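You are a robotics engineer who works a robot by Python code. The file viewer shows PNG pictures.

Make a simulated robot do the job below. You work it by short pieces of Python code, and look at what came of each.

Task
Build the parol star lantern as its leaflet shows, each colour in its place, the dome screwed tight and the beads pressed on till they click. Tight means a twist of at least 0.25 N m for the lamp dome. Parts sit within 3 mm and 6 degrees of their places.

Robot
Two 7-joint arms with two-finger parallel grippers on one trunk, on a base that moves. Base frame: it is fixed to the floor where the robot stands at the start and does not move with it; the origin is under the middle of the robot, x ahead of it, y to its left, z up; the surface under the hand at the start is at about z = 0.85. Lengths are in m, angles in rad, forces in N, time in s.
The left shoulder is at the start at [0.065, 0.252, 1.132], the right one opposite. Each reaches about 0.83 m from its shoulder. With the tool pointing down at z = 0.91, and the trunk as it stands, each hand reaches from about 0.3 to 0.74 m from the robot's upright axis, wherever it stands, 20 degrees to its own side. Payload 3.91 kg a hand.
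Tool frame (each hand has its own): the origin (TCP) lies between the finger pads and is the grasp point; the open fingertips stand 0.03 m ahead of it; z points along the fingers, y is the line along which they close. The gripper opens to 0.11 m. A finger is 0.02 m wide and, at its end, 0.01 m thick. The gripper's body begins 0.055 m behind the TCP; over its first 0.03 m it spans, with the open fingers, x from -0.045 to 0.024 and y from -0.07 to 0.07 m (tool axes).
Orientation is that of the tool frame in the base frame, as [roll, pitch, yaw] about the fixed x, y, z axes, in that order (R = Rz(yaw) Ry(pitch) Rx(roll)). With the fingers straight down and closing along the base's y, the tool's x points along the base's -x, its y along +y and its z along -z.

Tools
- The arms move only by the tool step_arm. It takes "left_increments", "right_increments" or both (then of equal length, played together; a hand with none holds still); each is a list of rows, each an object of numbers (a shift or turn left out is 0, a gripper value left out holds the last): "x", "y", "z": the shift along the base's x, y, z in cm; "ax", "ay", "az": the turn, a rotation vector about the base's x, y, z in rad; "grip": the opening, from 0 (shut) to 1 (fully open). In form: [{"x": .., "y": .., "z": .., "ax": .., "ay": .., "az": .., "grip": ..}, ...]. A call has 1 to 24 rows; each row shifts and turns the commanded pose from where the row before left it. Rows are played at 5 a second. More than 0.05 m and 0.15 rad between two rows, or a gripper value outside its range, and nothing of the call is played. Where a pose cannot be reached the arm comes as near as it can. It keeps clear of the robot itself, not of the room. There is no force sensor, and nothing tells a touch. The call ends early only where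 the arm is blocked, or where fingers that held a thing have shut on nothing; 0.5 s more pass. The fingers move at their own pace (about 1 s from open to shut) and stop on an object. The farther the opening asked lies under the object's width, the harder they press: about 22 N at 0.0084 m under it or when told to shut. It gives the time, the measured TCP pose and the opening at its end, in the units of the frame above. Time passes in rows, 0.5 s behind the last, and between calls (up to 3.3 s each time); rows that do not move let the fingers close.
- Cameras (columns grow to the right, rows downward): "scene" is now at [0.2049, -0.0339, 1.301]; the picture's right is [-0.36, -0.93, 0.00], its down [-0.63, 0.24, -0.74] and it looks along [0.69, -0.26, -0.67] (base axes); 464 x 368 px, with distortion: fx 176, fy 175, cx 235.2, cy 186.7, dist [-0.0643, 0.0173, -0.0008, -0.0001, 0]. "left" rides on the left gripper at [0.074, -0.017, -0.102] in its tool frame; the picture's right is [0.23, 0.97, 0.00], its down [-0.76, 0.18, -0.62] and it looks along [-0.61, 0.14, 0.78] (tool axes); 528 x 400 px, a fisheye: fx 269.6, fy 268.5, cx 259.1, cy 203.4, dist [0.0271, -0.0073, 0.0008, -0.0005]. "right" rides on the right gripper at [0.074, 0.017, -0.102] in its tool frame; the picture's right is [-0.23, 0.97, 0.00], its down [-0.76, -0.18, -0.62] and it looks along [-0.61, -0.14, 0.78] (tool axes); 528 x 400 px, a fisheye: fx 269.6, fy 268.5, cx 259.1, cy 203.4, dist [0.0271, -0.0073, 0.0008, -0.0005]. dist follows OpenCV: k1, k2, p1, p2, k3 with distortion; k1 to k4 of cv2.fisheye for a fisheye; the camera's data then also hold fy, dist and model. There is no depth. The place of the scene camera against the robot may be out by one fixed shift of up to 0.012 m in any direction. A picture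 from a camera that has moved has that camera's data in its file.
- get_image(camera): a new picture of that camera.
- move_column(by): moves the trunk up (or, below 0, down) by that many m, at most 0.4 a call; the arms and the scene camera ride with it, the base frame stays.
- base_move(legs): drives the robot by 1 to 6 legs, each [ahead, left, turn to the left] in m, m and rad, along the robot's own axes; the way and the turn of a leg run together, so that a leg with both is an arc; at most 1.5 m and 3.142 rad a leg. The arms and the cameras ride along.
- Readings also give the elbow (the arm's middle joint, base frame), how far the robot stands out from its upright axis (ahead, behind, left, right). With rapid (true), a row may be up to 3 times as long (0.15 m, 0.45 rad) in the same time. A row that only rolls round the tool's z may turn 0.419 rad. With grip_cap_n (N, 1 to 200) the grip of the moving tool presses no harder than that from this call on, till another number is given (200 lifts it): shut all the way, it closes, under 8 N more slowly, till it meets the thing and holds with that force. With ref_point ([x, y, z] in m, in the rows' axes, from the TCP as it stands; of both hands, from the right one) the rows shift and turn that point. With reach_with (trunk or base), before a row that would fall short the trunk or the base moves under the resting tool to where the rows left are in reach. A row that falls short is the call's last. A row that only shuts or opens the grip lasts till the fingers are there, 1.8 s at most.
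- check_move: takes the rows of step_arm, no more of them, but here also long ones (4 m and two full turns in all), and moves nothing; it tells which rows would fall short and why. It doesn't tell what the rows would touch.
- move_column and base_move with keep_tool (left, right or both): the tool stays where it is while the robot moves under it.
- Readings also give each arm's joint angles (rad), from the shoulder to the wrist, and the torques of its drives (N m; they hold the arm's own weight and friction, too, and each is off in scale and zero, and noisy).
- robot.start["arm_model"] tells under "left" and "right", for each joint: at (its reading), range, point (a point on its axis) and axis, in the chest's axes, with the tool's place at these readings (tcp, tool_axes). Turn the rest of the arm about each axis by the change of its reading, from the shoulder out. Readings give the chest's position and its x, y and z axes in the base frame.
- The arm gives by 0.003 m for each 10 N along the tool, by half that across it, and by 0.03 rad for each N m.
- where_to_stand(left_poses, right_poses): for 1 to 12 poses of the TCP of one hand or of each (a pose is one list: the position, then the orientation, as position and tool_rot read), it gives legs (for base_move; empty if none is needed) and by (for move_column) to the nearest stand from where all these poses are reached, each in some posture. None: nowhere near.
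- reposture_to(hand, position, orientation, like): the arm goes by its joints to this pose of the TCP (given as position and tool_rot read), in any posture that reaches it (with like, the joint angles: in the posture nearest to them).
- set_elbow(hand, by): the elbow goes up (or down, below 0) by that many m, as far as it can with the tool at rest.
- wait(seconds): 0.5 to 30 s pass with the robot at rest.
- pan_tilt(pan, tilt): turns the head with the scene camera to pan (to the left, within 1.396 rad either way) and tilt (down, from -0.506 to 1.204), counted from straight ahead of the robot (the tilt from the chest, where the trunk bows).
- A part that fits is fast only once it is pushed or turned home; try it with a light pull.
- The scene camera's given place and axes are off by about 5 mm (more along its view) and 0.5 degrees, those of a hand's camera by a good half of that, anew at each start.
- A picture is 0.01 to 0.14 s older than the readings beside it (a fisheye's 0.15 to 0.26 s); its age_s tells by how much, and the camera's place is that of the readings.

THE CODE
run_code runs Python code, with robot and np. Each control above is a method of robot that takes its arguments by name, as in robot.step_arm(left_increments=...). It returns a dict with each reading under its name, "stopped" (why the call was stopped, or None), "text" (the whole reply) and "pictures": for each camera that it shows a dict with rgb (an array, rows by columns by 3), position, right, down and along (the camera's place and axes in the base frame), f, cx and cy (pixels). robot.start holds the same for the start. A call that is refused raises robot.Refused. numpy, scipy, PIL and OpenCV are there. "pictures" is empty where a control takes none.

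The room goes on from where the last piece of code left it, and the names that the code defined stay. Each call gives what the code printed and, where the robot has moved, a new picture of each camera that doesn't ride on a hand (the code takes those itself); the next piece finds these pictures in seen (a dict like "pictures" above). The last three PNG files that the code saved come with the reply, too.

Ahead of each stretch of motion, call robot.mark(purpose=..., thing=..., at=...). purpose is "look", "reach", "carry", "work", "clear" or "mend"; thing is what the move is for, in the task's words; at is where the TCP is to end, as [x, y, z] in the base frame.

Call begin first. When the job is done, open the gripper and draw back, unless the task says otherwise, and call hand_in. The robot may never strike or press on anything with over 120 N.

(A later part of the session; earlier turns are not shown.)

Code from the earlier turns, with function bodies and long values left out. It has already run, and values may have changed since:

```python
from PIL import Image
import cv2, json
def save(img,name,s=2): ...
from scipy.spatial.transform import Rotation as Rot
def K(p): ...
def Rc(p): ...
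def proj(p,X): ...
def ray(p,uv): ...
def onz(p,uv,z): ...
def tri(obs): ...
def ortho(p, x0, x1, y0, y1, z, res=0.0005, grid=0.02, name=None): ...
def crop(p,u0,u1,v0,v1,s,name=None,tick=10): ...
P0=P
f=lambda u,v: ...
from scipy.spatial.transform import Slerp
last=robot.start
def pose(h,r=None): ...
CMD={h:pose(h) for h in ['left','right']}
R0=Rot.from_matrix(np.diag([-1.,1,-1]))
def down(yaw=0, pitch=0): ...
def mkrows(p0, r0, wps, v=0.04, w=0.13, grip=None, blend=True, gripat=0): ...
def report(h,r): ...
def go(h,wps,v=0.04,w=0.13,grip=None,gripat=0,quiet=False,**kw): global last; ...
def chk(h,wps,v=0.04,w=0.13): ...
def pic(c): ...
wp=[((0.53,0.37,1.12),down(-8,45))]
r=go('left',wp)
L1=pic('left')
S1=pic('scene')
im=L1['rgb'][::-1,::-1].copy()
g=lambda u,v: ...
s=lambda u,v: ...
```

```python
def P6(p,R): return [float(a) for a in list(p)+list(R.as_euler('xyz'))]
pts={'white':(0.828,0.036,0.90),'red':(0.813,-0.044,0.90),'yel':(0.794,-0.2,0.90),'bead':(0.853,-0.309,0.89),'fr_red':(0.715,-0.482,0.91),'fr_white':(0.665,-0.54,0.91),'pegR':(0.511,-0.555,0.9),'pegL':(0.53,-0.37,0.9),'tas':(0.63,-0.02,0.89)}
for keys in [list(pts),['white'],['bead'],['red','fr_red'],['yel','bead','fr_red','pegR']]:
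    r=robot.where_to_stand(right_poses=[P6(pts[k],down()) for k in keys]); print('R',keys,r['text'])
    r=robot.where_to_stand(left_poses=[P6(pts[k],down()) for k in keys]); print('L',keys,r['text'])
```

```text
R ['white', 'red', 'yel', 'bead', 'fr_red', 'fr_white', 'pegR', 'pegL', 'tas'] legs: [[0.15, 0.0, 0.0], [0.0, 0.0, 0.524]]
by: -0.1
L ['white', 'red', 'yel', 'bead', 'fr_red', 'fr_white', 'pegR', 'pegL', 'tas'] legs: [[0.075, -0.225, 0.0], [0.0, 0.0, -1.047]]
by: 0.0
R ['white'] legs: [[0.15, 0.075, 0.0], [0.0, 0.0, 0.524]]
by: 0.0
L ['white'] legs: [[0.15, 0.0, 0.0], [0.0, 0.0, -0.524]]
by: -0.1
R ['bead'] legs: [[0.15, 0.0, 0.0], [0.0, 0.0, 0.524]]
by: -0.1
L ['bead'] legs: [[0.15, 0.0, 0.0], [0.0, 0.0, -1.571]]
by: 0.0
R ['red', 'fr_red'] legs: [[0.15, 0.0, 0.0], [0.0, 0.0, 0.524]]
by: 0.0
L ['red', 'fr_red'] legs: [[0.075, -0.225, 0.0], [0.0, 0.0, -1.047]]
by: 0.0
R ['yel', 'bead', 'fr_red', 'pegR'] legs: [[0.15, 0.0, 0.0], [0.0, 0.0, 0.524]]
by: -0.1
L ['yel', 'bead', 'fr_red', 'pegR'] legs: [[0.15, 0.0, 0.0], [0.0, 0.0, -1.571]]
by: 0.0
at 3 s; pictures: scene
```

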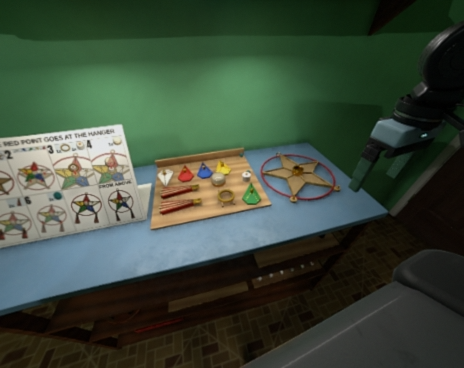

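```python
from scipy.optimize import least_squares
AM=robot.start['arm_model']
def fk(h,q,full=False):
    m=AM[h]; R=np.eye(3); t=np.zeros(3); pts=[]
    for i in range(7):
        a=np.array(m['axis'][i]); a=a/np.linalg.norm(a); p=np.array(m['point'][i])
        pts.append(R@p+t)
        Ri=Rot.from_rotvec(a*(q[i]-m['at'][i])).as_matrix()
        t=t+R@(p-Ri@p); R=R@Ri
    T=R@np.array(m['tcp'])+t; A=R@np.array(m['tool_axes']).T
    return (T,A,np.array(pts)) if full else (T,A)
def chest(r): return np.array(r['chest position']),np.array(r['chest axes']).T
cp,cR=chest(last)
T,A,pp=fk('left',last['left_joint angles'],True)
print(cp+cR@T,last['left_position'],Rot.from_matrix(cR@A).as_euler('xyz'),last['left_tool_rot'],cp+cR@pp[3])
def ik(h,p,R,cp,cR,q0,wq=0.01):
    m=AM[h]; lo,hi=np.array(m['range']).T
    def res(q):
        T,A=fk(h,q); return np.r_[(cp+cR@T-p)*10,Rot.from_matrix(cR@A@R.as_matrix().T).as_rotvec()*2,wq*(q-q0)*np.array([1,1,1,1,1,1,.1])]
    s=least_squares(res,np.clip(q0,lo+1e-3,hi-1e-3),bounds=(lo,hi))
    return s.x,np.linalg.norm(s.fun[:3])*100,np.linalg.norm(s.fun[3:6])/2
def stand(x,y,th):
    Rz=Rot.from_euler('z',th,degrees=True).as_matrix(); return Rz@cp+np.array([x,y,0]),Rz@cR
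c1,R1=stand(0.10,-0.29,-35)
tests=[('white',(0.828,0.036,0.90),0),('white',(0.828,0.036,0.90),20),('red',(0.813,-0.044,0.9),-5),('blue',(0.805,-0.12,.9),-6),('yel',(0.794,-0.2,.9),-6),('green',(0.605,-0.25,.9),-18),('bead',(0.853,-0.309,0.89),-6),
('fr',(0.715,-0.482,0.9),-6),('fw',(0.665,-0.54,.9),102),('fb',(0.59,-0.51,.9),210),('fg',(0.6,-0.43,.9),138),('fy',(0.68,-0.41,.9),66),('tas',(0.636,-0.03,.89),88),('pegR',(0.48,-0.555,.89),174),('pegL',(0.5,-0.37,.89),174),('pegL',(0.53,-0.37,.9),0)]
for n,p,yw in tests:
    q0=np.array(robot.start['left_joint angles']); 
    best=min([ik('left',np.array(p),down(yw),c1,R1,np.r_[q0[:6],a]) for a in (-2,0,2)],key=lambda a:a[1]+a[2]*100)
    print(n,yw,np.round(best[0],2),np.round(best[1:],3),'elbow',c1+R1@fk('left',best[0],True)[2][3])
# leaflet top corner, hand width
print('leaflet top right',tri([(S1,(121,124.5)),(L1,g(1308,622))]))
p=P0['scene']
for uv in [(245,355),(258,315),(497,335),(476,285)]:
    v=ray(p,f(*uv))[0]; 
    print([p['position']+v*(x-p['position'][0])/v[0] for x in (0.41,0.455)])
```

```text
[0.53  0.37  1.119] [0.5296, 0.3709, 1.1189] [3.1377 0.7832 2.9965] [3.135, 0.783, 2.995] [0.1669 0.5693 1.156 ]
white 0 [ 1.97  1.49 -1.63  1.25 -1.54  1.45 -2.78] [0.003 0.   ] elbow [0.5324 0.117  1.1263]
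white 20 [ 1.97  1.49 -1.63  1.25 -1.54  1.45 -2.43] [0.003 0.   ] elbow [0.5324 0.117  1.1263]
red -5 [ 1.97  1.44 -1.61  1.43 -1.56  1.46 -2.63] [0.004 0.   ] elbow [0.5446 0.1043 1.1252]
blue -6 [ 1.96  1.33 -1.59  1.5  -1.58  1.47 -2.46] [0.004 0.   ] elbow [0.5682 0.0753 1.1221]
yel -6 [ 1.95  1.18 -1.57  1.53 -1.6   1.48 -2.29] [0.003 0.   ] elbow [0.594  0.0334 1.1178]
green -18 [ 1.94  1.26 -1.6   2.23 -1.67  1.49 -1.87] [0.006 0.   ] elbow [0.5808 0.0564 1.1178]
bead -6 [ 1.95  0.77 -1.56  1.02 -1.6   1.48 -2.39] [0.003 0.   ] elbow [ 0.6304 -0.0969  1.1074]
fr -6 [ 1.97  0.5  -1.57  1.26 -1.62  1.51 -1.88] [0.002 0.   ] elbow [ 0.6248 -0.1875  1.1091]
fw 102 [ 1.98  0.35 -1.58  1.22 -1.62  1.51  0.13] [0.003 0.   ] elbow [ 0.6108 -0.2367  1.109 ]
fb 210 [ 1.96  0.45 -1.58  1.61 -1.65  1.53  2.29] [0.002 0.   ] elbow [ 0.6209 -0.2033  1.106 ]
fg 138 [ 1.95  0.69 -1.57  1.85 -1.66  1.53  1.04] [0.003 0.   ] elbow [ 0.6311 -0.1233  1.1052]
fy 66 [ 1.95  0.75 -1.57  1.64 -1.64  1.52 -0.48] [0.002 0.   ] elbow [ 0.631  -0.1058  1.108 ]
tas 88 [ 2.01  1.88 -1.72  2.17 -1.66  1.42 -0.71] [0.007 0.   ] elbow [0.4237 0.1884 1.1298]
pegR 174 [ 1.95  0.24 -1.62  1.68 -1.67  1.51  1.95] [0.002 0.   ] elbow [ 0.5958 -0.2696  1.1003]
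pegL 174 [ 1.91  0.79 -1.61  2.27 -1.73  1.53  1.99] [0.005 0.   ] elbow [ 0.6289 -0.09    1.0964]
pegL 0 [ 1.93  0.83 -1.58  2.21 -1.69  1.54 -1.15] [0.004 0.   ] elbow [ 0.6281 -0.0777  1.1033]
leaflet top right (array([0.7789, 0.1032, 1.1107]), [array([-1.5, -2.2]), array([-0.7, -4.2])])
[array([0.41  , 0.0429, 1.2164]), array([0.455 , 0.0598, 1.1979])]
[array([0.41 , 0.031, 1.232]), array([0.455 , 0.0453, 1.2168])]
[array([ 0.41  , -0.064 ,  1.2058]), array([ 0.455 , -0.0706,  1.185 ])]
[array([ 0.41  , -0.0578,  1.2312]), array([ 0.455 , -0.063 ,  1.2159])]
at 3 s; pictures: none, as the robot has not moved
```

```python
p=P0['right']
print(onz(p,[f(140,452),f(295,432),f(70,280),f(10,105)],0))
print('table corner',onz(p,[f(265,325),f(700,243),f(1300,262)],0.85))
print('scene floor',onz(S1,[(390,217),(463,262)],0))
for uv in [(700,125),(700,160),(700,190),(515,150)]:
    print(uv,[np.round(onz(p,f(*uv),z)[0],3) for z in (0,0.15,0.4)])
save(np.clip((S1['rgb']/255.)**0.5*255,0,255).astype(np.uint8),'a.png',2.5)
```

```text
[[ 0.7279 -1.8318  0.    ]
 [ 0.8082 -1.3318  0.    ]
 [ 0.2527 -1.7364  0.    ]
 [-0.1932 -1.6864  0.    ]]
table corner [[ 0.358  -0.6416  0.85  ]
 [ 0.3825 -0.3811  0.85  ]
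 [ 0.4373  0.0516  0.85  ]]
scene floor [[ 0.6102 -1.7788  0.    ]
 [ 0.0942 -1.8879  0.    ]]
(700, 125) [array([ 0.422, -0.328,  0.   ]), array([ 0.404, -0.335,  0.15 ]), array([ 0.374, -0.347,  0.4  ])]
(700, 160) [array([ 0.483, -0.341,  0.   ]), array([ 0.458, -0.346,  0.15 ]), array([ 0.415, -0.356,  0.4  ])]
(700, 190) [array([ 0.536, -0.352,  0.   ]), array([ 0.504, -0.356,  0.15 ]), array([ 0.451, -0.363,  0.4  ])]
(515, 150) [array([ 0.387, -0.644,  0.   ]), array([ 0.374, -0.612,  0.15 ]), array([ 0.351, -0.558,  0.4  ])]
at 3 s; pictures: a.png
```

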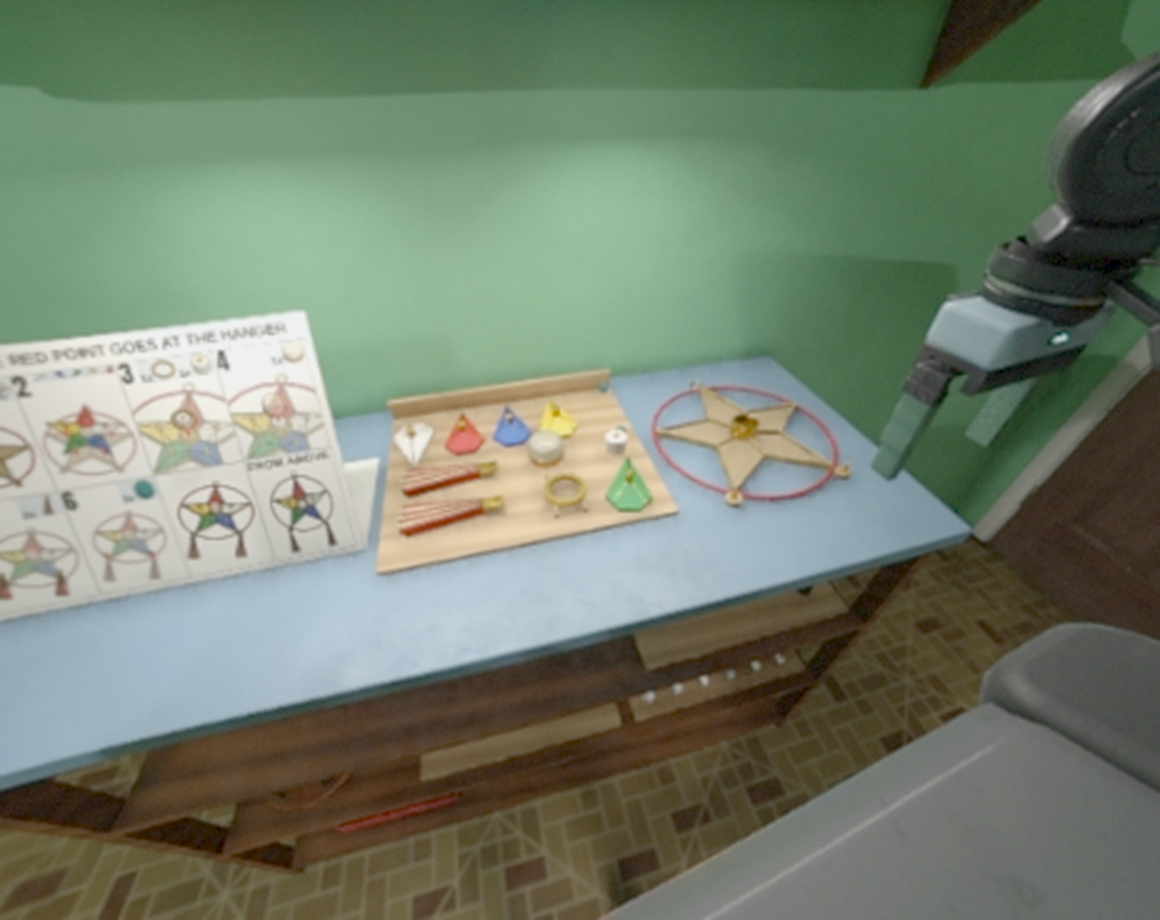

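```python
robot.mark(purpose='reach',thing='star points on the tray',at=[0.73,-0.33,1.12])
r=robot.base_move(legs=[[0.183,-0.294,-0.611]]); last=r
print(r['text'])
r=robot.pan_tilt(pan=0.62,tilt=0.85); last=r
print(r['text'])
CMD={h:pose(h) for h in ['left','right']}
S2=pic('scene'); L2=pic('left')
save(S2['rgb'],'s.png',2.5); save(L2['rgb'][::-1,::-1].copy(),'l.png',2)
print({k:v for k,v in S2.items() if k!='rgb'})
```

```text
time_s: 5.9
left_position: [0.7314, -0.3312, 1.118]
left_tool_rot: [3.137, 0.783, 2.389]
left_finger_gap: 0.1101
left_joint angles: [2.222, 1.342, -1.374, 2.072, -1.808, 1.23, -2.506]
left_joint torques: [10.63, -2.32, 8.27, -0.16, -0.28, -0.86, -0.07]
left_elbow: [0.5478, 0.0392, 1.1545]
right_position: [0.1435, -0.8627, 1.0971]
right_tool_rot: [3.141, 0.001, 2.533]
right_finger_gap: 0.1099
right_joint angles: [0.522, 1.951, 0.25, 2.143, 2.051, -1.6, 0.618]
right_joint torques: [6.1, 11.76, 3.9, -3.08, 0.02, -0.09, 0.05]
right_elbow: [-0.1649, -0.8369, 1.2637]
trunk travel left (down, up): [-0.396, 0.118]
robot x, y, heading: [0.0858, -0.3319, -0.614]
stands out: [0.565, 0.293, 0.64, 0.637]
chest position: [0.1236, -0.3591, 1.1421]
chest axes: [[0.7289, -0.5103, -0.4564], [0.5733, 0.8193, -0.0004], [0.3741, -0.2614, 0.8898]]
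head pan, tilt: [-0.365, 0.735]
time_s: 7.5
left_position: [0.7305, -0.3318, 1.1186]
left_tool_rot: [3.137, 0.783, 2.387]
left_finger_gap: 0.1101
left_joint angles: [2.222, 1.342, -1.374, 2.072, -1.808, 1.23, -2.506]
left_joint torques: [10.9, -2.74, 8.23, -0.17, -0.32, -0.8, -0.06]
left_elbow: [0.5467, 0.0401, 1.1561]
right_position: [0.144, -0.8631, 1.098]
right_tool_rot: [3.142, 0.001, 2.531]
right_finger_gap: 0.1099
right_joint angles: [0.522, 1.951, 0.25, 2.143, 2.051, -1.6, 0.618]
right_joint torques: [6.08, 11.68, 3.93, -2.81, 0.12, -0.09, 0.01]
right_elbow: [-0.1626, -0.8382, 1.2664]
trunk travel left (down, up): [-0.396, 0.118]
robot x, y, heading: [0.0858, -0.3323, -0.614]
stands out: [0.565, 0.293, 0.639, 0.637]
chest position: [0.1238, -0.3588, 1.1416]
chest axes: [[0.7287, -0.5101, -0.4569], [0.5735, 0.8192, 0.0], [0.3743, -0.262, 0.8895]]
head pan, tilt: [0.62, 0.848]
{'position': array([ 0.2686, -0.3978,  1.2911]), 'right': array([ 0.0092, -1.    ,  0.    ]), 'down': array([-0.7503, -0.0069, -0.6611]), 'along': array([ 0.6611,  0.006 , -0.7503]), 'f': 176.0, 'cx': 235.2, 'cy': 186.7, 'fy': 175.0, 'dist': array([-0.0643,  0.0173, -0.0008, -0.0001,  0.    ]), 'model': 'radial', 'age_s': 0.099}
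at 8 s; pictures: scene, s.png, l.png
```

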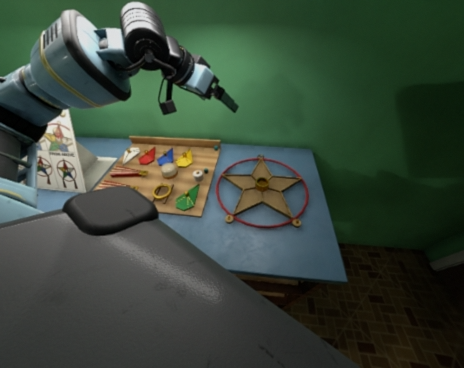

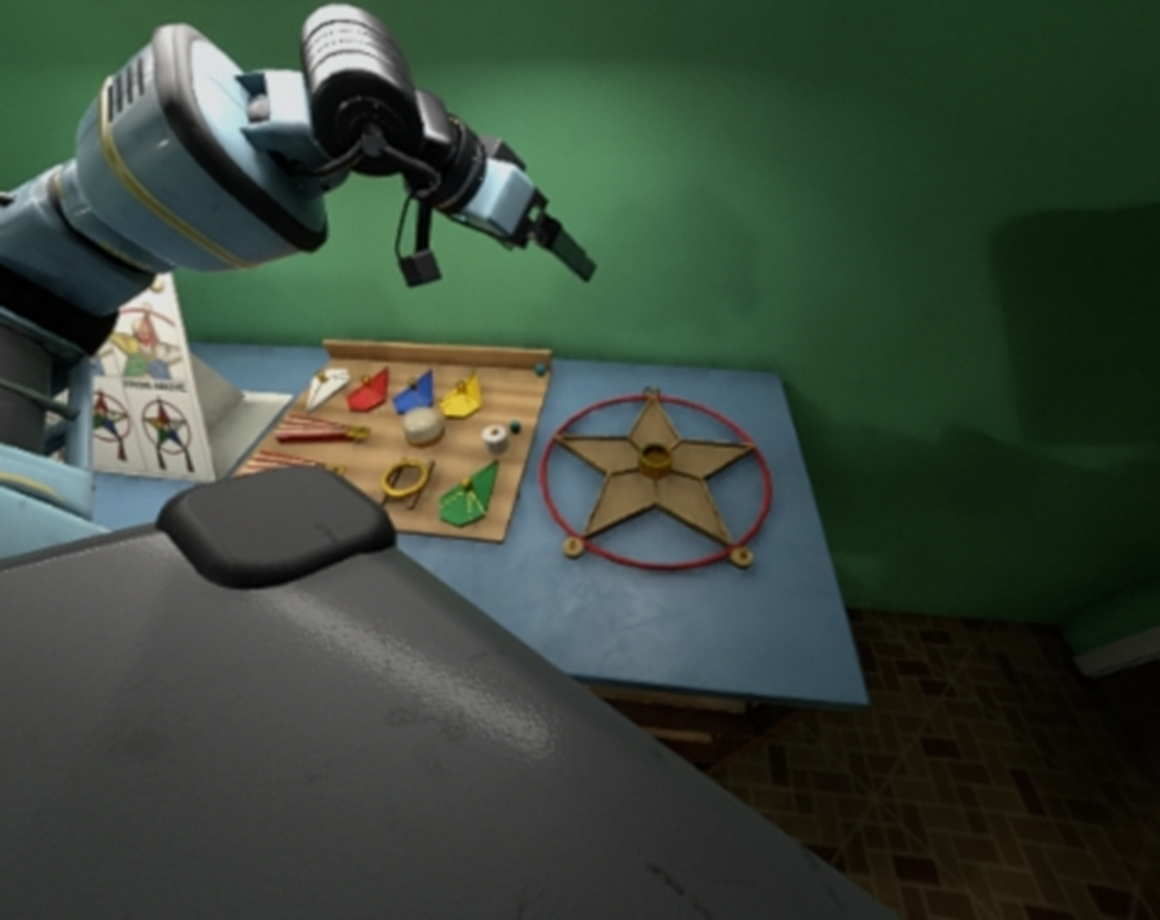

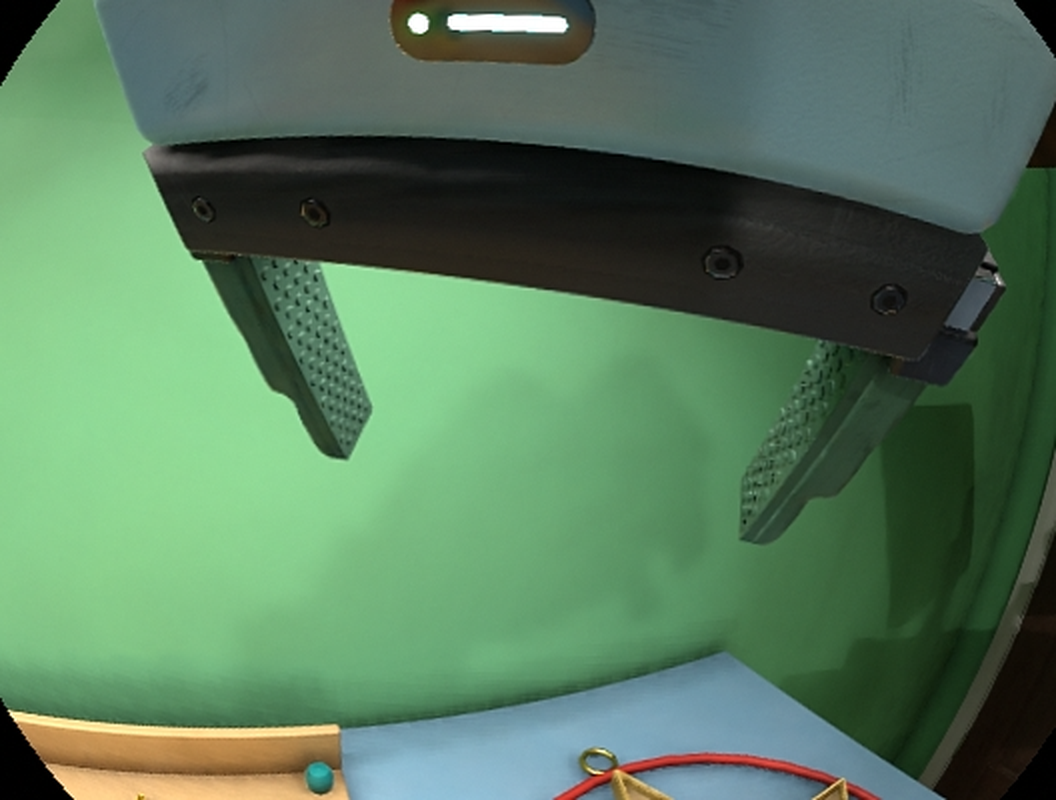

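```python
CMD['left']=(np.array([0.731,-0.3315,1.1185]),Rot.from_euler('xyz',[3.137,0.783,2.388]))
robot.mark(purpose='reach',thing='green star point',at=[0.605,-0.25,0.90])
r=go('left',[((0.595,-0.41,1.03),down(-18))])
L3=pic('left'); 
def show(p,name='l.png',s=3): save(p['rgb'][::-1,::-1][120:].copy(),name,s)
show(L3)
ortho(L3,0.48,0.9,-0.66,-0.1,0.86,0.0004,0.05,'o.png');
```

```text
left t 9.6 pos [ 0.5924 -0.4103  1.0316] err mm [-2.6 -0.3  1.6] rot err deg [-0.09  0.03  0.03] gap 0.1101 stopped None
   q [2.192, 0.864, -1.473, 1.957, -1.405, 1.726, -1.733] tau [15.49, -1.47, 8.38, 0.32, 0.11, -0.34, -0.09]
at 10 s; pictures: scene, l.png, o.png
```

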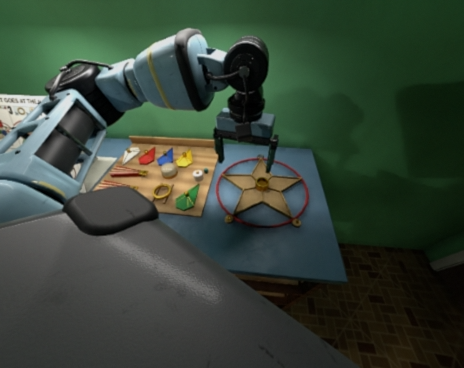

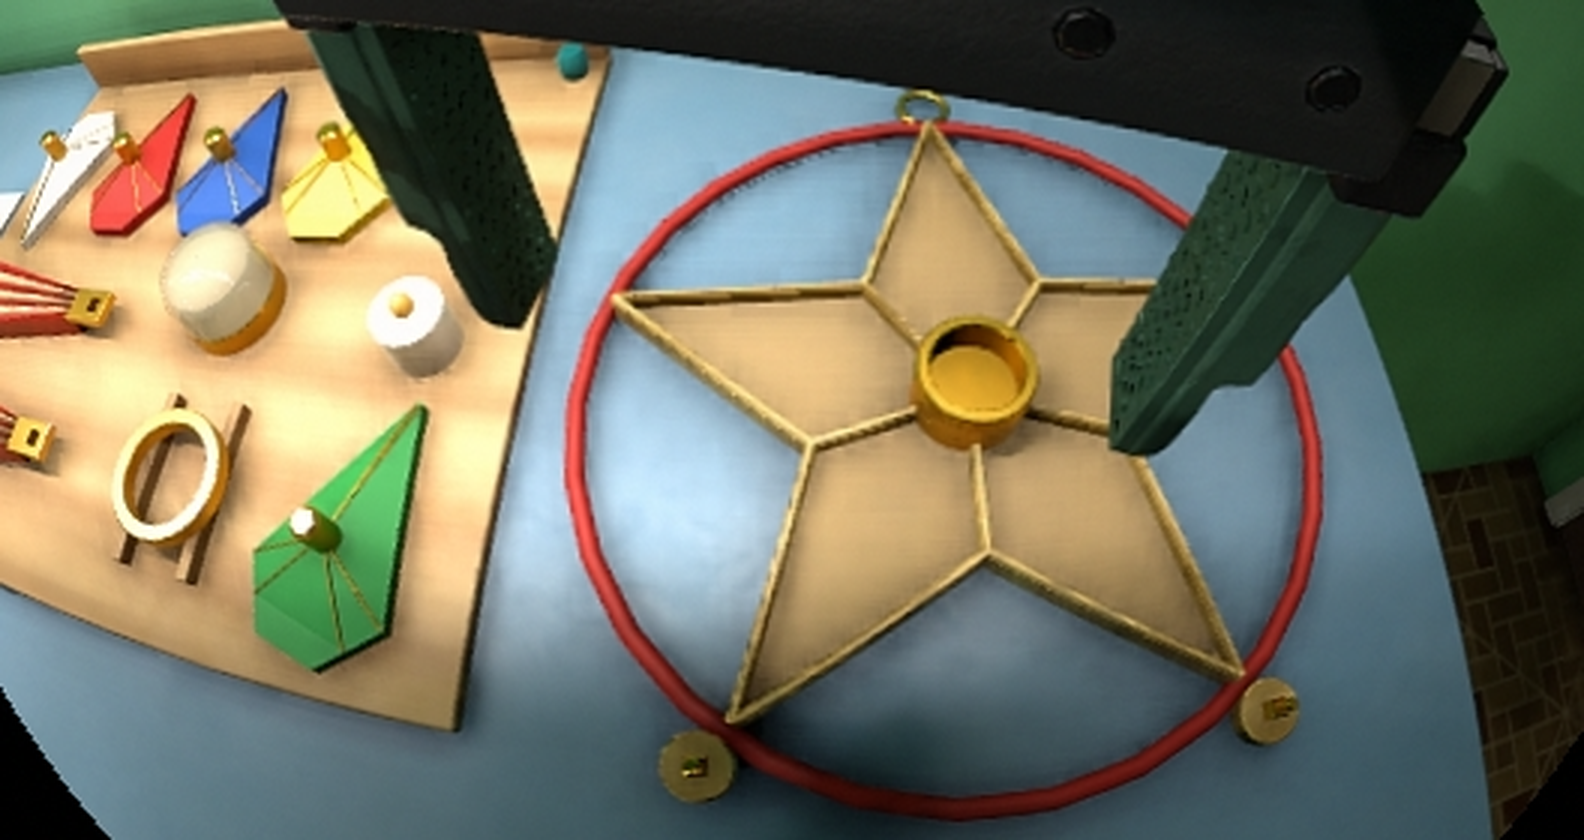

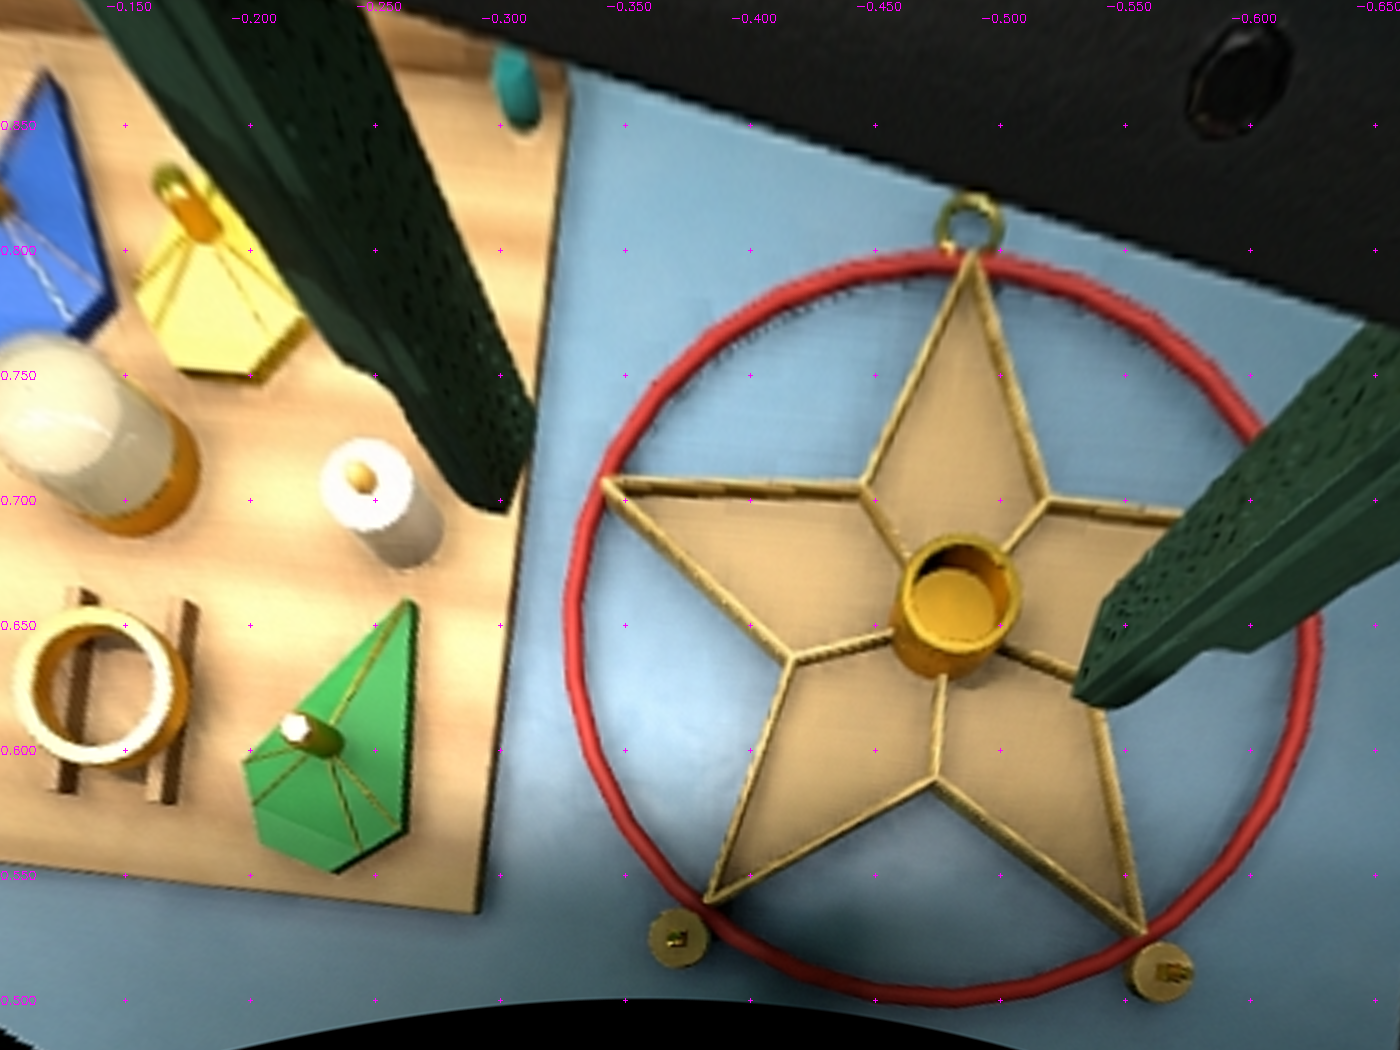

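```python
V={}  # left views with tool poses
def snap(name,h='left'):
    p=pic(h); p['tp'],p['tR']=pose(h); p['cmd']=CMD[h]; p['gap']=last[h+'_finger_gap']; p['q']=last[h+'_joint angles']; V[name]=p; return p
L3b=snap('f0')
print(L3b['position'],L3['position'],L3b['tR'].inv().apply(L3b['position']-L3b['tp']),L3b['tR'].inv().as_matrix()@Rc(L3b))
r=go('left',[((0.60,-0.239,0.955),down(-23.6))],grip=0.05)
p=snap('g0'); show(p)
print(p['tR'].inv().apply(p['position']-p['tp']),p['tR'].inv().as_matrix()@Rc(p))
ortho(p,0.48,0.9,-0.66,-0.1,0.86,0.0004,0.05,'o.png');
```

```text
[ 0.5197 -0.4049  1.1339] [ 0.5197 -0.4049  1.1339] [ 0.0708 -0.0175 -0.1023] [[ 0.2284 -0.7612 -0.607 ]
 [ 0.9736  0.1774  0.1439]
 [-0.0018 -0.6238  0.7816]]
left t 11.2 pos [ 0.5999 -0.2396  0.9556] err mm [-0.1 -0.6  0.6] rot err deg [-0.22 -0.28  0.19] gap 0.05 stopped None
   q [2.016, 1.438, -1.485, 2.271, -1.543, 1.611, -2.107] tau [8.06, -0.37, 7.47, 0.96, -0.01, -0.17, -0.05]
[ 0.0724 -0.0172 -0.1029] [[ 0.2256 -0.7627 -0.6062]
 [ 0.9742  0.1764  0.1406]
 [-0.0003 -0.6223  0.7828]]
at 11 s; pictures: scene, l.png, o.png
```

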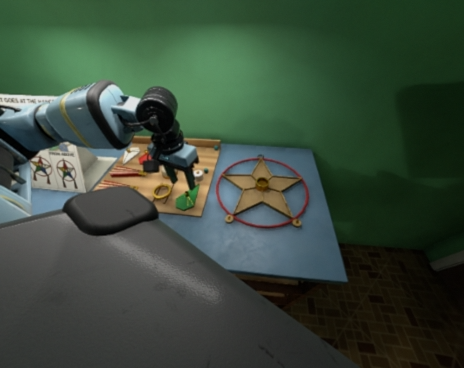

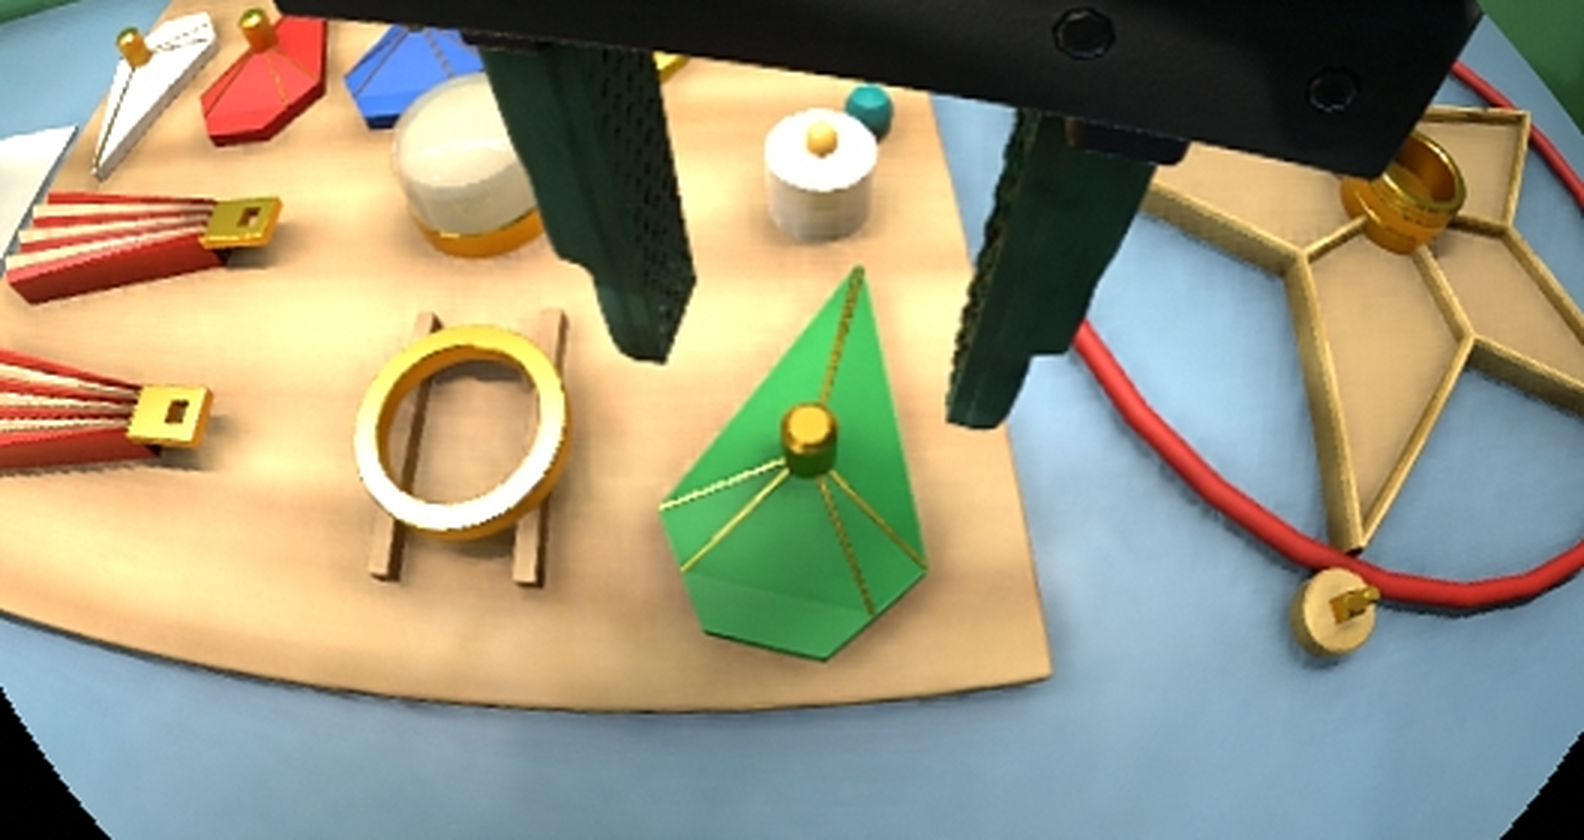

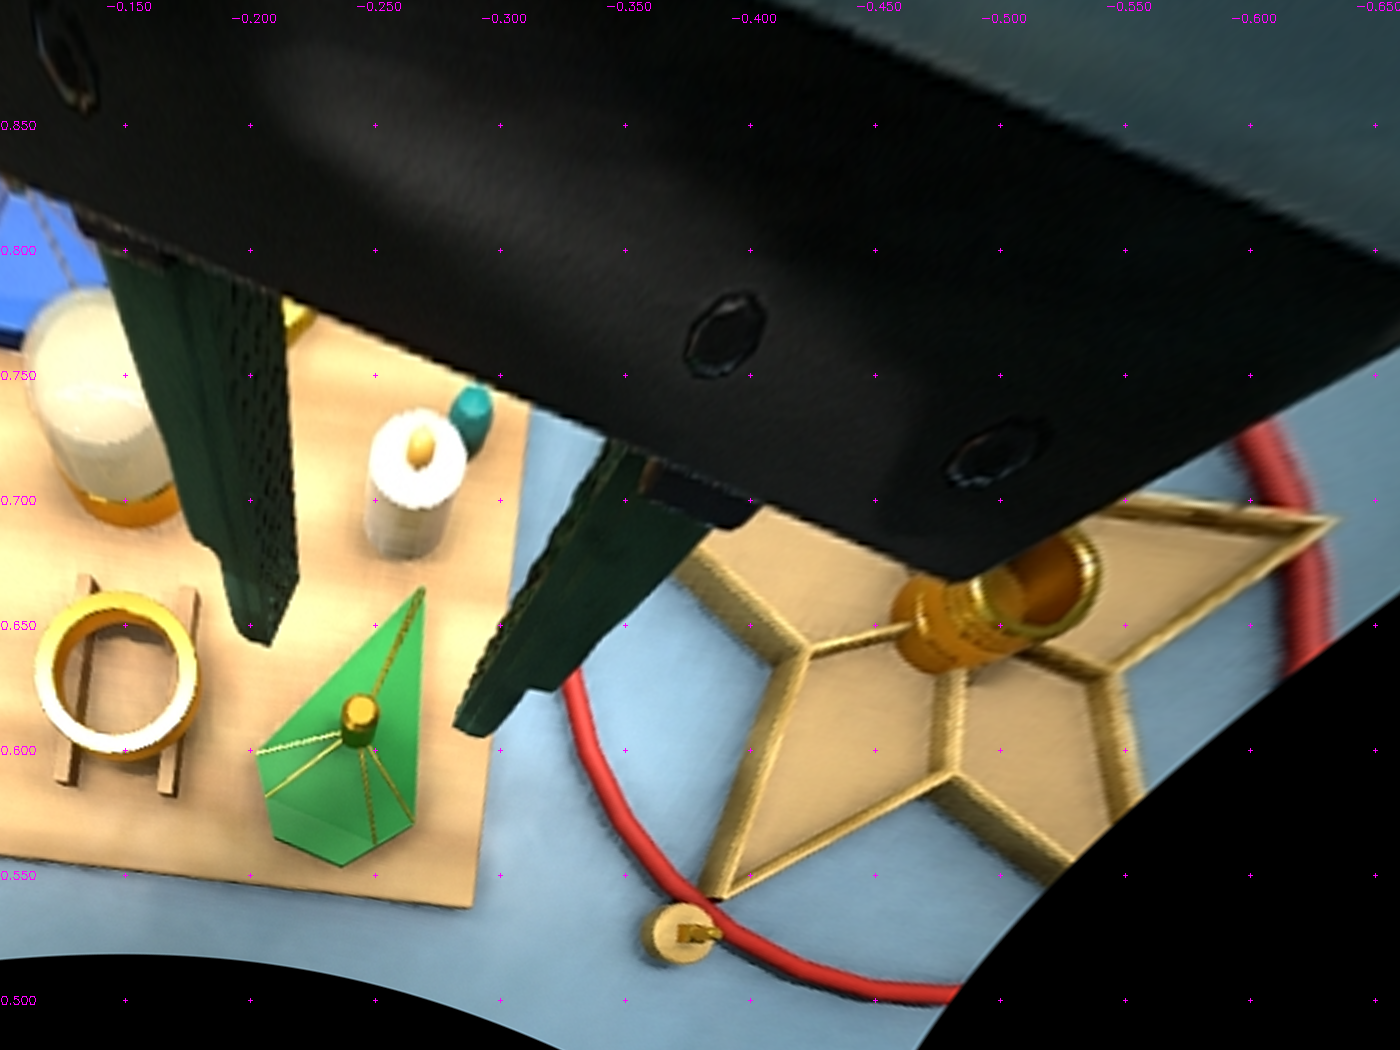

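```python
al=np.array([-0.6062,0.1413,0.7827]); al/=np.linalg.norm(al); ri=np.array([al[1],-al[0],0]); ri/=np.linalg.norm(ri); dn=np.cross(al,ri)
RCT=np.array([ri,dn,al]).T; PCT=np.array([0.0738,-0.0172,-0.102]); print(RCT)
def toolfromcam(p):
    R=Rc(p)@RCT.T; return p['position']-R@PCT,Rot.from_matrix(R)
for k,p in V.items():
    t,R=toolfromcam(p); print(k,t,p['tp'],p['cmd'][0],np.degrees((R*p['cmd'][1].inv()).as_rotvec()))
for i in range(3):
    p=pic('left'); print(toolfromcam(p)[0],p['age_s'])
def camT(dp=np.zeros(3),dr=np.zeros(3)):
    q=dict(V['g0']); R=Rot.from_rotvec(dr).as_matrix()@RCT
    q.update(position=PCT+dp,right=R[:,0],down=R[:,1],along=R[:,2]); return q
c=camT()
def drawpts(p,uv,s,u0,u1,v0,v1,name=None):
    im=crop(p,u0,u1,v0,v1,s)
    for u,v in uv: cv2.circle(im,(int((u-u0+.5)*s),int((v-v0+.5)*s)),3,(255,0,0),-1)
    if name: Image.fromarray(im).save(name)
    return im
def fpts(gap): return [(x,sg*(gap/2+t),0.03) for sg in (-1,1) for x in (-.01,.01) for t in (0,0.01)]
a=drawpts(L2,proj(c,fpts(.1101)),10,115,175,115,175); b=drawpts(L2,proj(c,fpts(.1101)),10,330,390,155,215)
Image.fromarray(np.hstack([a,b])).save('a.png')
drawpts(V['g0'],proj(c,fpts(.05)),9,180,335,125,200,'b.png');
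```

```text
[[ 0.227  -0.7622 -0.6062]
 [ 0.9739  0.1777  0.1413]
 [ 0.     -0.6224  0.7827]]
f0 [ 0.5954 -0.4112  1.032 ] [ 0.5924 -0.4103  1.0316] [ 0.595 -0.41   1.03 ] [ 0.009  -0.0808  0.1134]
g0 [ 0.6011 -0.2402  0.9565] [ 0.5999 -0.2396  0.9556] [ 0.6   -0.239  0.955] [-0.2016 -0.2703  0.1083]
[ 0.6011 -0.2402  0.9565] 0.169
[ 0.6011 -0.2402  0.9565] 0.169
[ 0.6011 -0.2402  0.9565] 0.169
at 11 s; pictures: a.png, b.png
```

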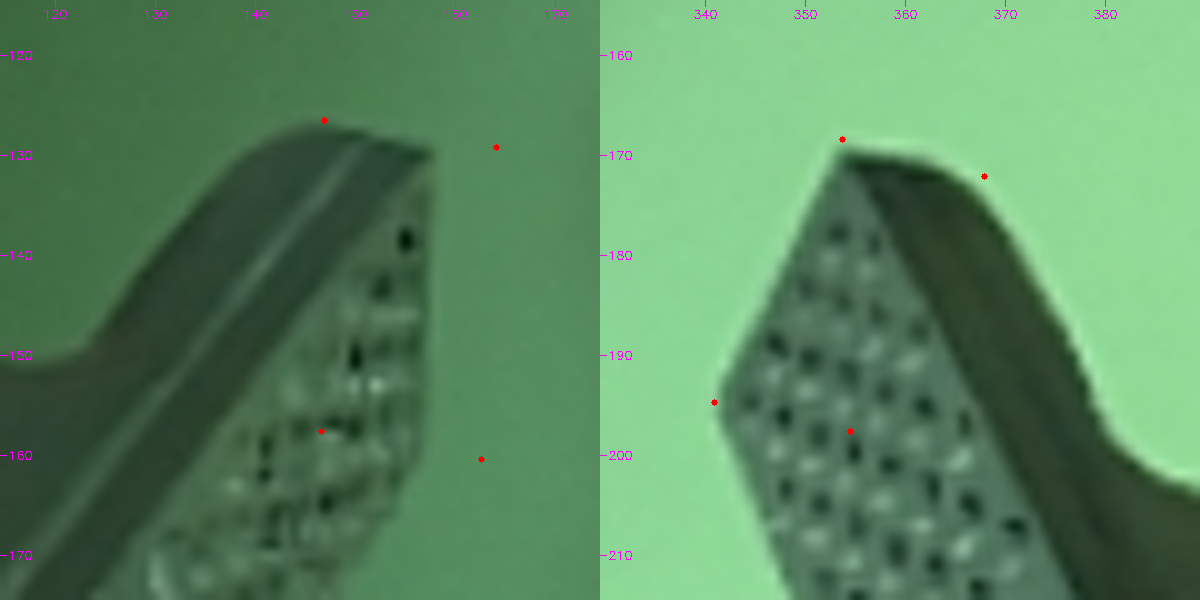

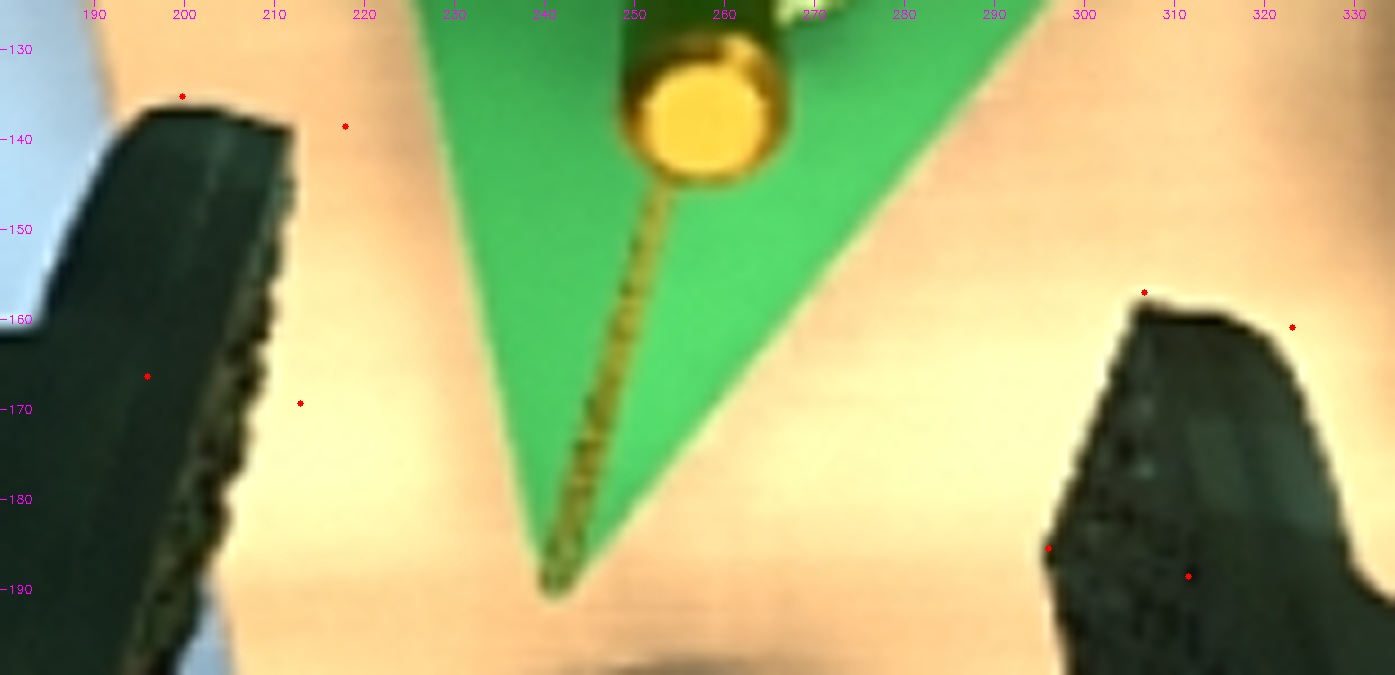

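```python
h3=lambda u,v:(527-((u+.5)/3-.5),399-120-((v+.5)/3-.5))
f2=lambda u,v:(527-((u+.5)/2-.5),399-((v+.5)/2-.5))
V['s0']=P0['left']; V['l1']=L1; V['l2']=L2
OBS={'f0':dict(trayR=(456,730),gtip=(421,406),gsl=(253,551),gsr=(385,632),gil=(255,629),gir=(316,669),YG=(810,446),GB=(987,553),RY=(866,288),RW=(1036,285),G=(731,718),Y=(617,297),B=(1242,677),R=(931,125),pegL=(696,767),pegR=(1268,711),flame=(400,303),gknob=(303,519),t1=(93,305),t2=(31,437),rknob=(123,141),wknob=(50,140),bknob=(216,136),yknob=(330,132),wtip=(22,246),bead1=(572,61),hang=(922,106),rail1=(183,579),rail2=(118,559)),
'g0':dict(trayR=(1052,675),gtip=(859,268),gsl=(659,508),gsr=(927,569),gil=(705,631),gir=(824,658),YG=(1300,256),GB=(1470,336),WB=(1507,228),G=(1362,544),W=(1527,114),pegL=(1337,611),flame=(821,135),gknob=(809,428),t1=(248,215),t2=(177,411),rknob=(254,17),wknob=(129,36),wtip=(96,177),rail1=(524,582),rail2=(378,574))}
OBS={k:{n:h3(*uv) for n,uv in d.items()} for k,d in OBS.items()}
OBS['l2']=dict(bead1=f2(319,777),hang=f2(597,761),R=f2(617,772),W=f2(843,780))
OBS['l1']=dict(rknob=g(1352,961),bknob=g(1432,961),yknob=g(1504,961),bead1=g(1526,946),t1=g(1447,1061),t2=g(1507,1133))
OBS['s0']=dict(trayR=f(181,297),pegL=f(86,274),YG=f(71,401),RY=f(66,468),Y=f(157,488),hang=f(68,546),t2=f(497,487),t1=f(477,565))
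HE=dict(dp=np.zeros(3),dr=np.zeros(3))
def toolest(p):
    t,R=toolfromcam(p)
    if 'tp' in p:
        t=(t+p['tp'])/2; R=Rot.concatenate([R,p['tR']]).mean()
    return t,R
def mkcam(p,t,R,dp=None,dr=None):
    dp=HE['dp'] if dp is None else dp; dr=HE['dr'] if dr is None else dr
    M=R.as_matrix()@Rot.from_rotvec(dr).as_matrix()@RCT; q=dict(p)
    q.update(position=t+R.apply(PCT+dp),right=M[:,0],down=M[:,1],along=M[:,2],T=t,R=R); return q
FO=[(.1101,-1,1,(157.6,129.5)),(.1101,-1,-1,(156.3,160.5)),(.1101,1,1,(353.6,169.2)),(.1101,1,-1,(341,195.3)),(.05,-1,1,(212,139)),(.05,1,1,(305.8,157.7)),(.05,1,-1,(295.3,186.3))]
STAR=dict(R=(0,1),Y=(72,1),G=(144,1),B=(216,1),W=(288,1),RY=(36,0),YG=(108,0),GB=(180,0),WB=(252,0),RW=(324,0))
def starpt(n,s):
    a,t=STAR[n]; a=np.radians(a)+s[3]; r=s[4] if t else s[5]; return np.array([s[0]+r*np.cos(a),s[1]+r*np.sin(a),s[2]])
def BA(verbose=True):
    global PT,CAM,SP
    vs=list(OBS); names=sorted({n for d in OBS.values() for n in d if n not in STAR and sum(n in e for e in OBS.values())>1})
    X0=[tri([(V[k],OBS[k][n]) for k in vs if n in OBS[k]])[0] for n in names]
    TE={k:toolest(V[k]) for k in vs}
    x0=np.r_[np.zeros(9),[0.648,-0.478,0.862,-0.075,0.149,0.061],np.zeros(6*len(vs)),np.ravel(X0)]
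    def un(x):
        cams={k:mkcam(V[k],TE[k][0]+x[15+6*i:18+6*i],Rot.from_rotvec(x[18+6*i:21+6*i])*TE[k][1],x[:3],x[3:6]) for i,k in enumerate(vs)}
        pts=dict(zip(names,x[15+6*len(vs):].reshape(-1,3))); pts.update({n:starpt(n,x[9:15]) for n in STAR}); return cams,pts
    def res(x):
        cams,pts=un(x); r=[x[:3]/0.002,x[3:6]/0.004,x[6:9]/np.array([.003,.0005,.0005])]
        for i,k in enumerate(vs):
            r+= [x[15+6*i:18+6*i]/(0.0012 if k in('s0','l1') else 0.0007),x[18+6*i:21+6*i]/0.0015]
            ns=[n for n in OBS[k] if n in pts]
            r.append(((proj(cams[k],[pts[n] for n in ns])-[OBS[k][n] for n in ns])/0.5).ravel())
        c=camT(x[:3],x[3:6])
        r.append(((proj(c,[(sx*(.01+x[7]),sy*(gp/2+x[6]),.03+x[8]) for gp,sy,sx,_ in FO])-[a[3] for a in FO])/0.4).ravel())
        return np.concatenate(r)
    s=least_squares(res,x0,x_scale=0.001,loss='soft_l1',f_scale=2); x=s.x
    CAM,PT=un(x); HE.update(dp=x[:3],dr=x[3:6]); SP=x[9:15]
    sd=np.sqrt(np.diag(np.linalg.inv(s.jac.T@s.jac)))
    print('rms',np.sqrt(np.mean(s.fun**2)),'dp',x[:3],sd[:3],'dr',x[3:6],sd[3:6],'fing',x[6:9],'\nstar',SP,sd[9:15])
    if verbose:
        for i,k in enumerate(vs): print(k,x[15+6*i:21+6*i],{n:np.round(proj(CAM[k],PT[n])[0]-OBS[k][n],1) for n in OBS[k] if n in PT and np.abs(proj(CAM[k],PT[n])[0]-OBS[k][n]).max()>0.9})
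        for n in names: print(n,PT[n])
BA()
```

```text
rms 0.7549157856906994 dp [0.0005 0.0019 0.0017] [0.0005 0.0003 0.0007] dr [-0.002  -0.0054  0.0029] [0.0019 0.0027 0.0015] fing [ 0.0012 -0.0001 -0.0004] 
star [ 0.6519 -0.4759  0.8627 -0.0791  0.1453  0.0624] [0.0009 0.0009 0.0014 0.0024 0.0007 0.0004]
f0 [ 0.0016 -0.0002  0.0008 -0.0002 -0.0031 -0.0003] {'gil': array([ 0., -1.]), 'RW': array([-1.1,  0.6]), 'G': array([-0.2, -1. ]), 'B': array([1. , 0.2]), 'gknob': array([-0.1, -1. ]), 't2': array([-1.2,  0.2])}
g0 [-0.0001  0.0005 -0.0004  0.001   0.0005  0.0001] {'G': array([ 1.1, -0.3])}
l2 [-0.0004 -0.0003 -0.0004 -0.      0.0004 -0.0003] {}
l1 [-0.0015 -0.0011 -0.0003 -0.0002  0.0008 -0.0008] {}
s0 [-0.0004  0.0012  0.0007  0.0003 -0.0006 -0.0004] {'YG': array([-1. ,  0.9])}
bead1 [ 0.8578 -0.3081  0.8684]
bknob [ 0.8044 -0.1174  0.8911]
flame [ 0.6922 -0.2595  0.8894]
gil [ 0.5644 -0.2079  0.8668]
gir [ 0.5541 -0.2336  0.8617]
gknob [ 0.6009 -0.2386  0.8911]
gsl [ 0.596  -0.2008  0.8669]
gsr [ 0.57   -0.2617  0.8639]
gtip [ 0.6596 -0.2648  0.8654]
hang [ 0.816  -0.4879  0.857 ]
pegL [ 0.5269 -0.369   0.8588]
rail1 [ 0.582  -0.1649  0.8635]
rail2 [ 0.5866 -0.1249  0.8635]
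rknob [ 0.8122 -0.0403  0.8913]
t1 [ 0.7103 -0.0629  0.8742]
t2 [ 0.6353 -0.0543  0.8737]
trayR [ 0.538  -0.2869  0.8554]
wknob [0.8235 0.0363 0.8929]
wtip [0.7613 0.0448 0.8657]
yknob [ 0.7945 -0.1952  0.8917]
at 11 s; pictures: none, as the robot has not moved
```

```python
def orth2(p,c,yaw,z,w,hh=None,res=0.0002,grid=0.01,polys=()):
    # local view: up = heading, left = local +y, centred on c; labels in mm
    hh=hh or w; a=np.radians(yaw); ex=np.array([np.cos(a),np.sin(a)]); ey=np.array([-ex[1],ex[0]])
    nx=int(round(hh/res)); ny=int(round(w/res)); xs=-np.arange(-nx,nx+1)*res; ys=-np.arange(-ny,ny+1)*res
    Y,X=np.meshgrid(ys,xs); W=np.array(c[:2])+X.reshape(-1,1)*ex+Y.reshape(-1,1)*ey
    uv=proj(p,np.c_[W,np.full(len(W),z)]).astype(np.float32)
    im=np.ascontiguousarray(cv2.remap(p['rgb'],uv[:,0].reshape(X.shape),uv[:,1].reshape(X.shape),cv2.INTER_CUBIC))
    k=int(round(grid/res))
    for i in range(-(nx//k),nx//k+1):
        cv2.putText(im,'%d'%round(-i*grid*1000),(0,nx+i*k+4),0,0.4,(255,0,255),1)
        for j in range(-(ny//k),ny//k+1): cv2.drawMarker(im,(ny+j*k,nx+i*k),(255,0,255),cv2.MARKER_CROSS,13 if i==j==0 else 4,1)
    for j in range(-(ny//k),ny//k+1): cv2.putText(im,'%d'%round(-j*grid*1000),(ny+j*k-8,10),0,0.4,(255,0,255),1)
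    for pl in polys:
        pl=np.array(pl); v=pl-p['position']; Q=p['position']+v*((z-p['position'][2])/v[:,2])[:,None]
        d=Q[:,:2]-np.array(c[:2]); px=np.stack([ny-d@ey/res,nx-d@ex/res],1)
        cv2.polylines(im,[np.round(px*16).astype(np.int32)],True,(0,255,255),1,cv2.LINE_AA,4)
    return im
def out(ims,name='o.png'): Image.fromarray(np.hstack(ims)).save(name)
def circ(c,r,z): a=np.linspace(0,2*np.pi,40); return np.c_[c[0]+r*np.cos(a),c[1]+r*np.sin(a),np.full(40,z)]
kc=PT['gknob']
out([orth2(CAM[k],kc,-23.3,0.864,0.06,0.08,polys=[circ(kc,.006,.891),circ(kc,.006,.872)]) for k in('f0','g0')])
out([orth2(CAM[k],SP[:2]+0.075*np.array([np.cos(SP[3]+np.radians(144)),np.sin(SP[3]+np.radians(144))]),np.degrees(SP[3])+144,SP[2],0.06,0.11) for k in('f0','g0')],'a.png')
```

```text
at 11 s; pictures: o.png, a.png
```

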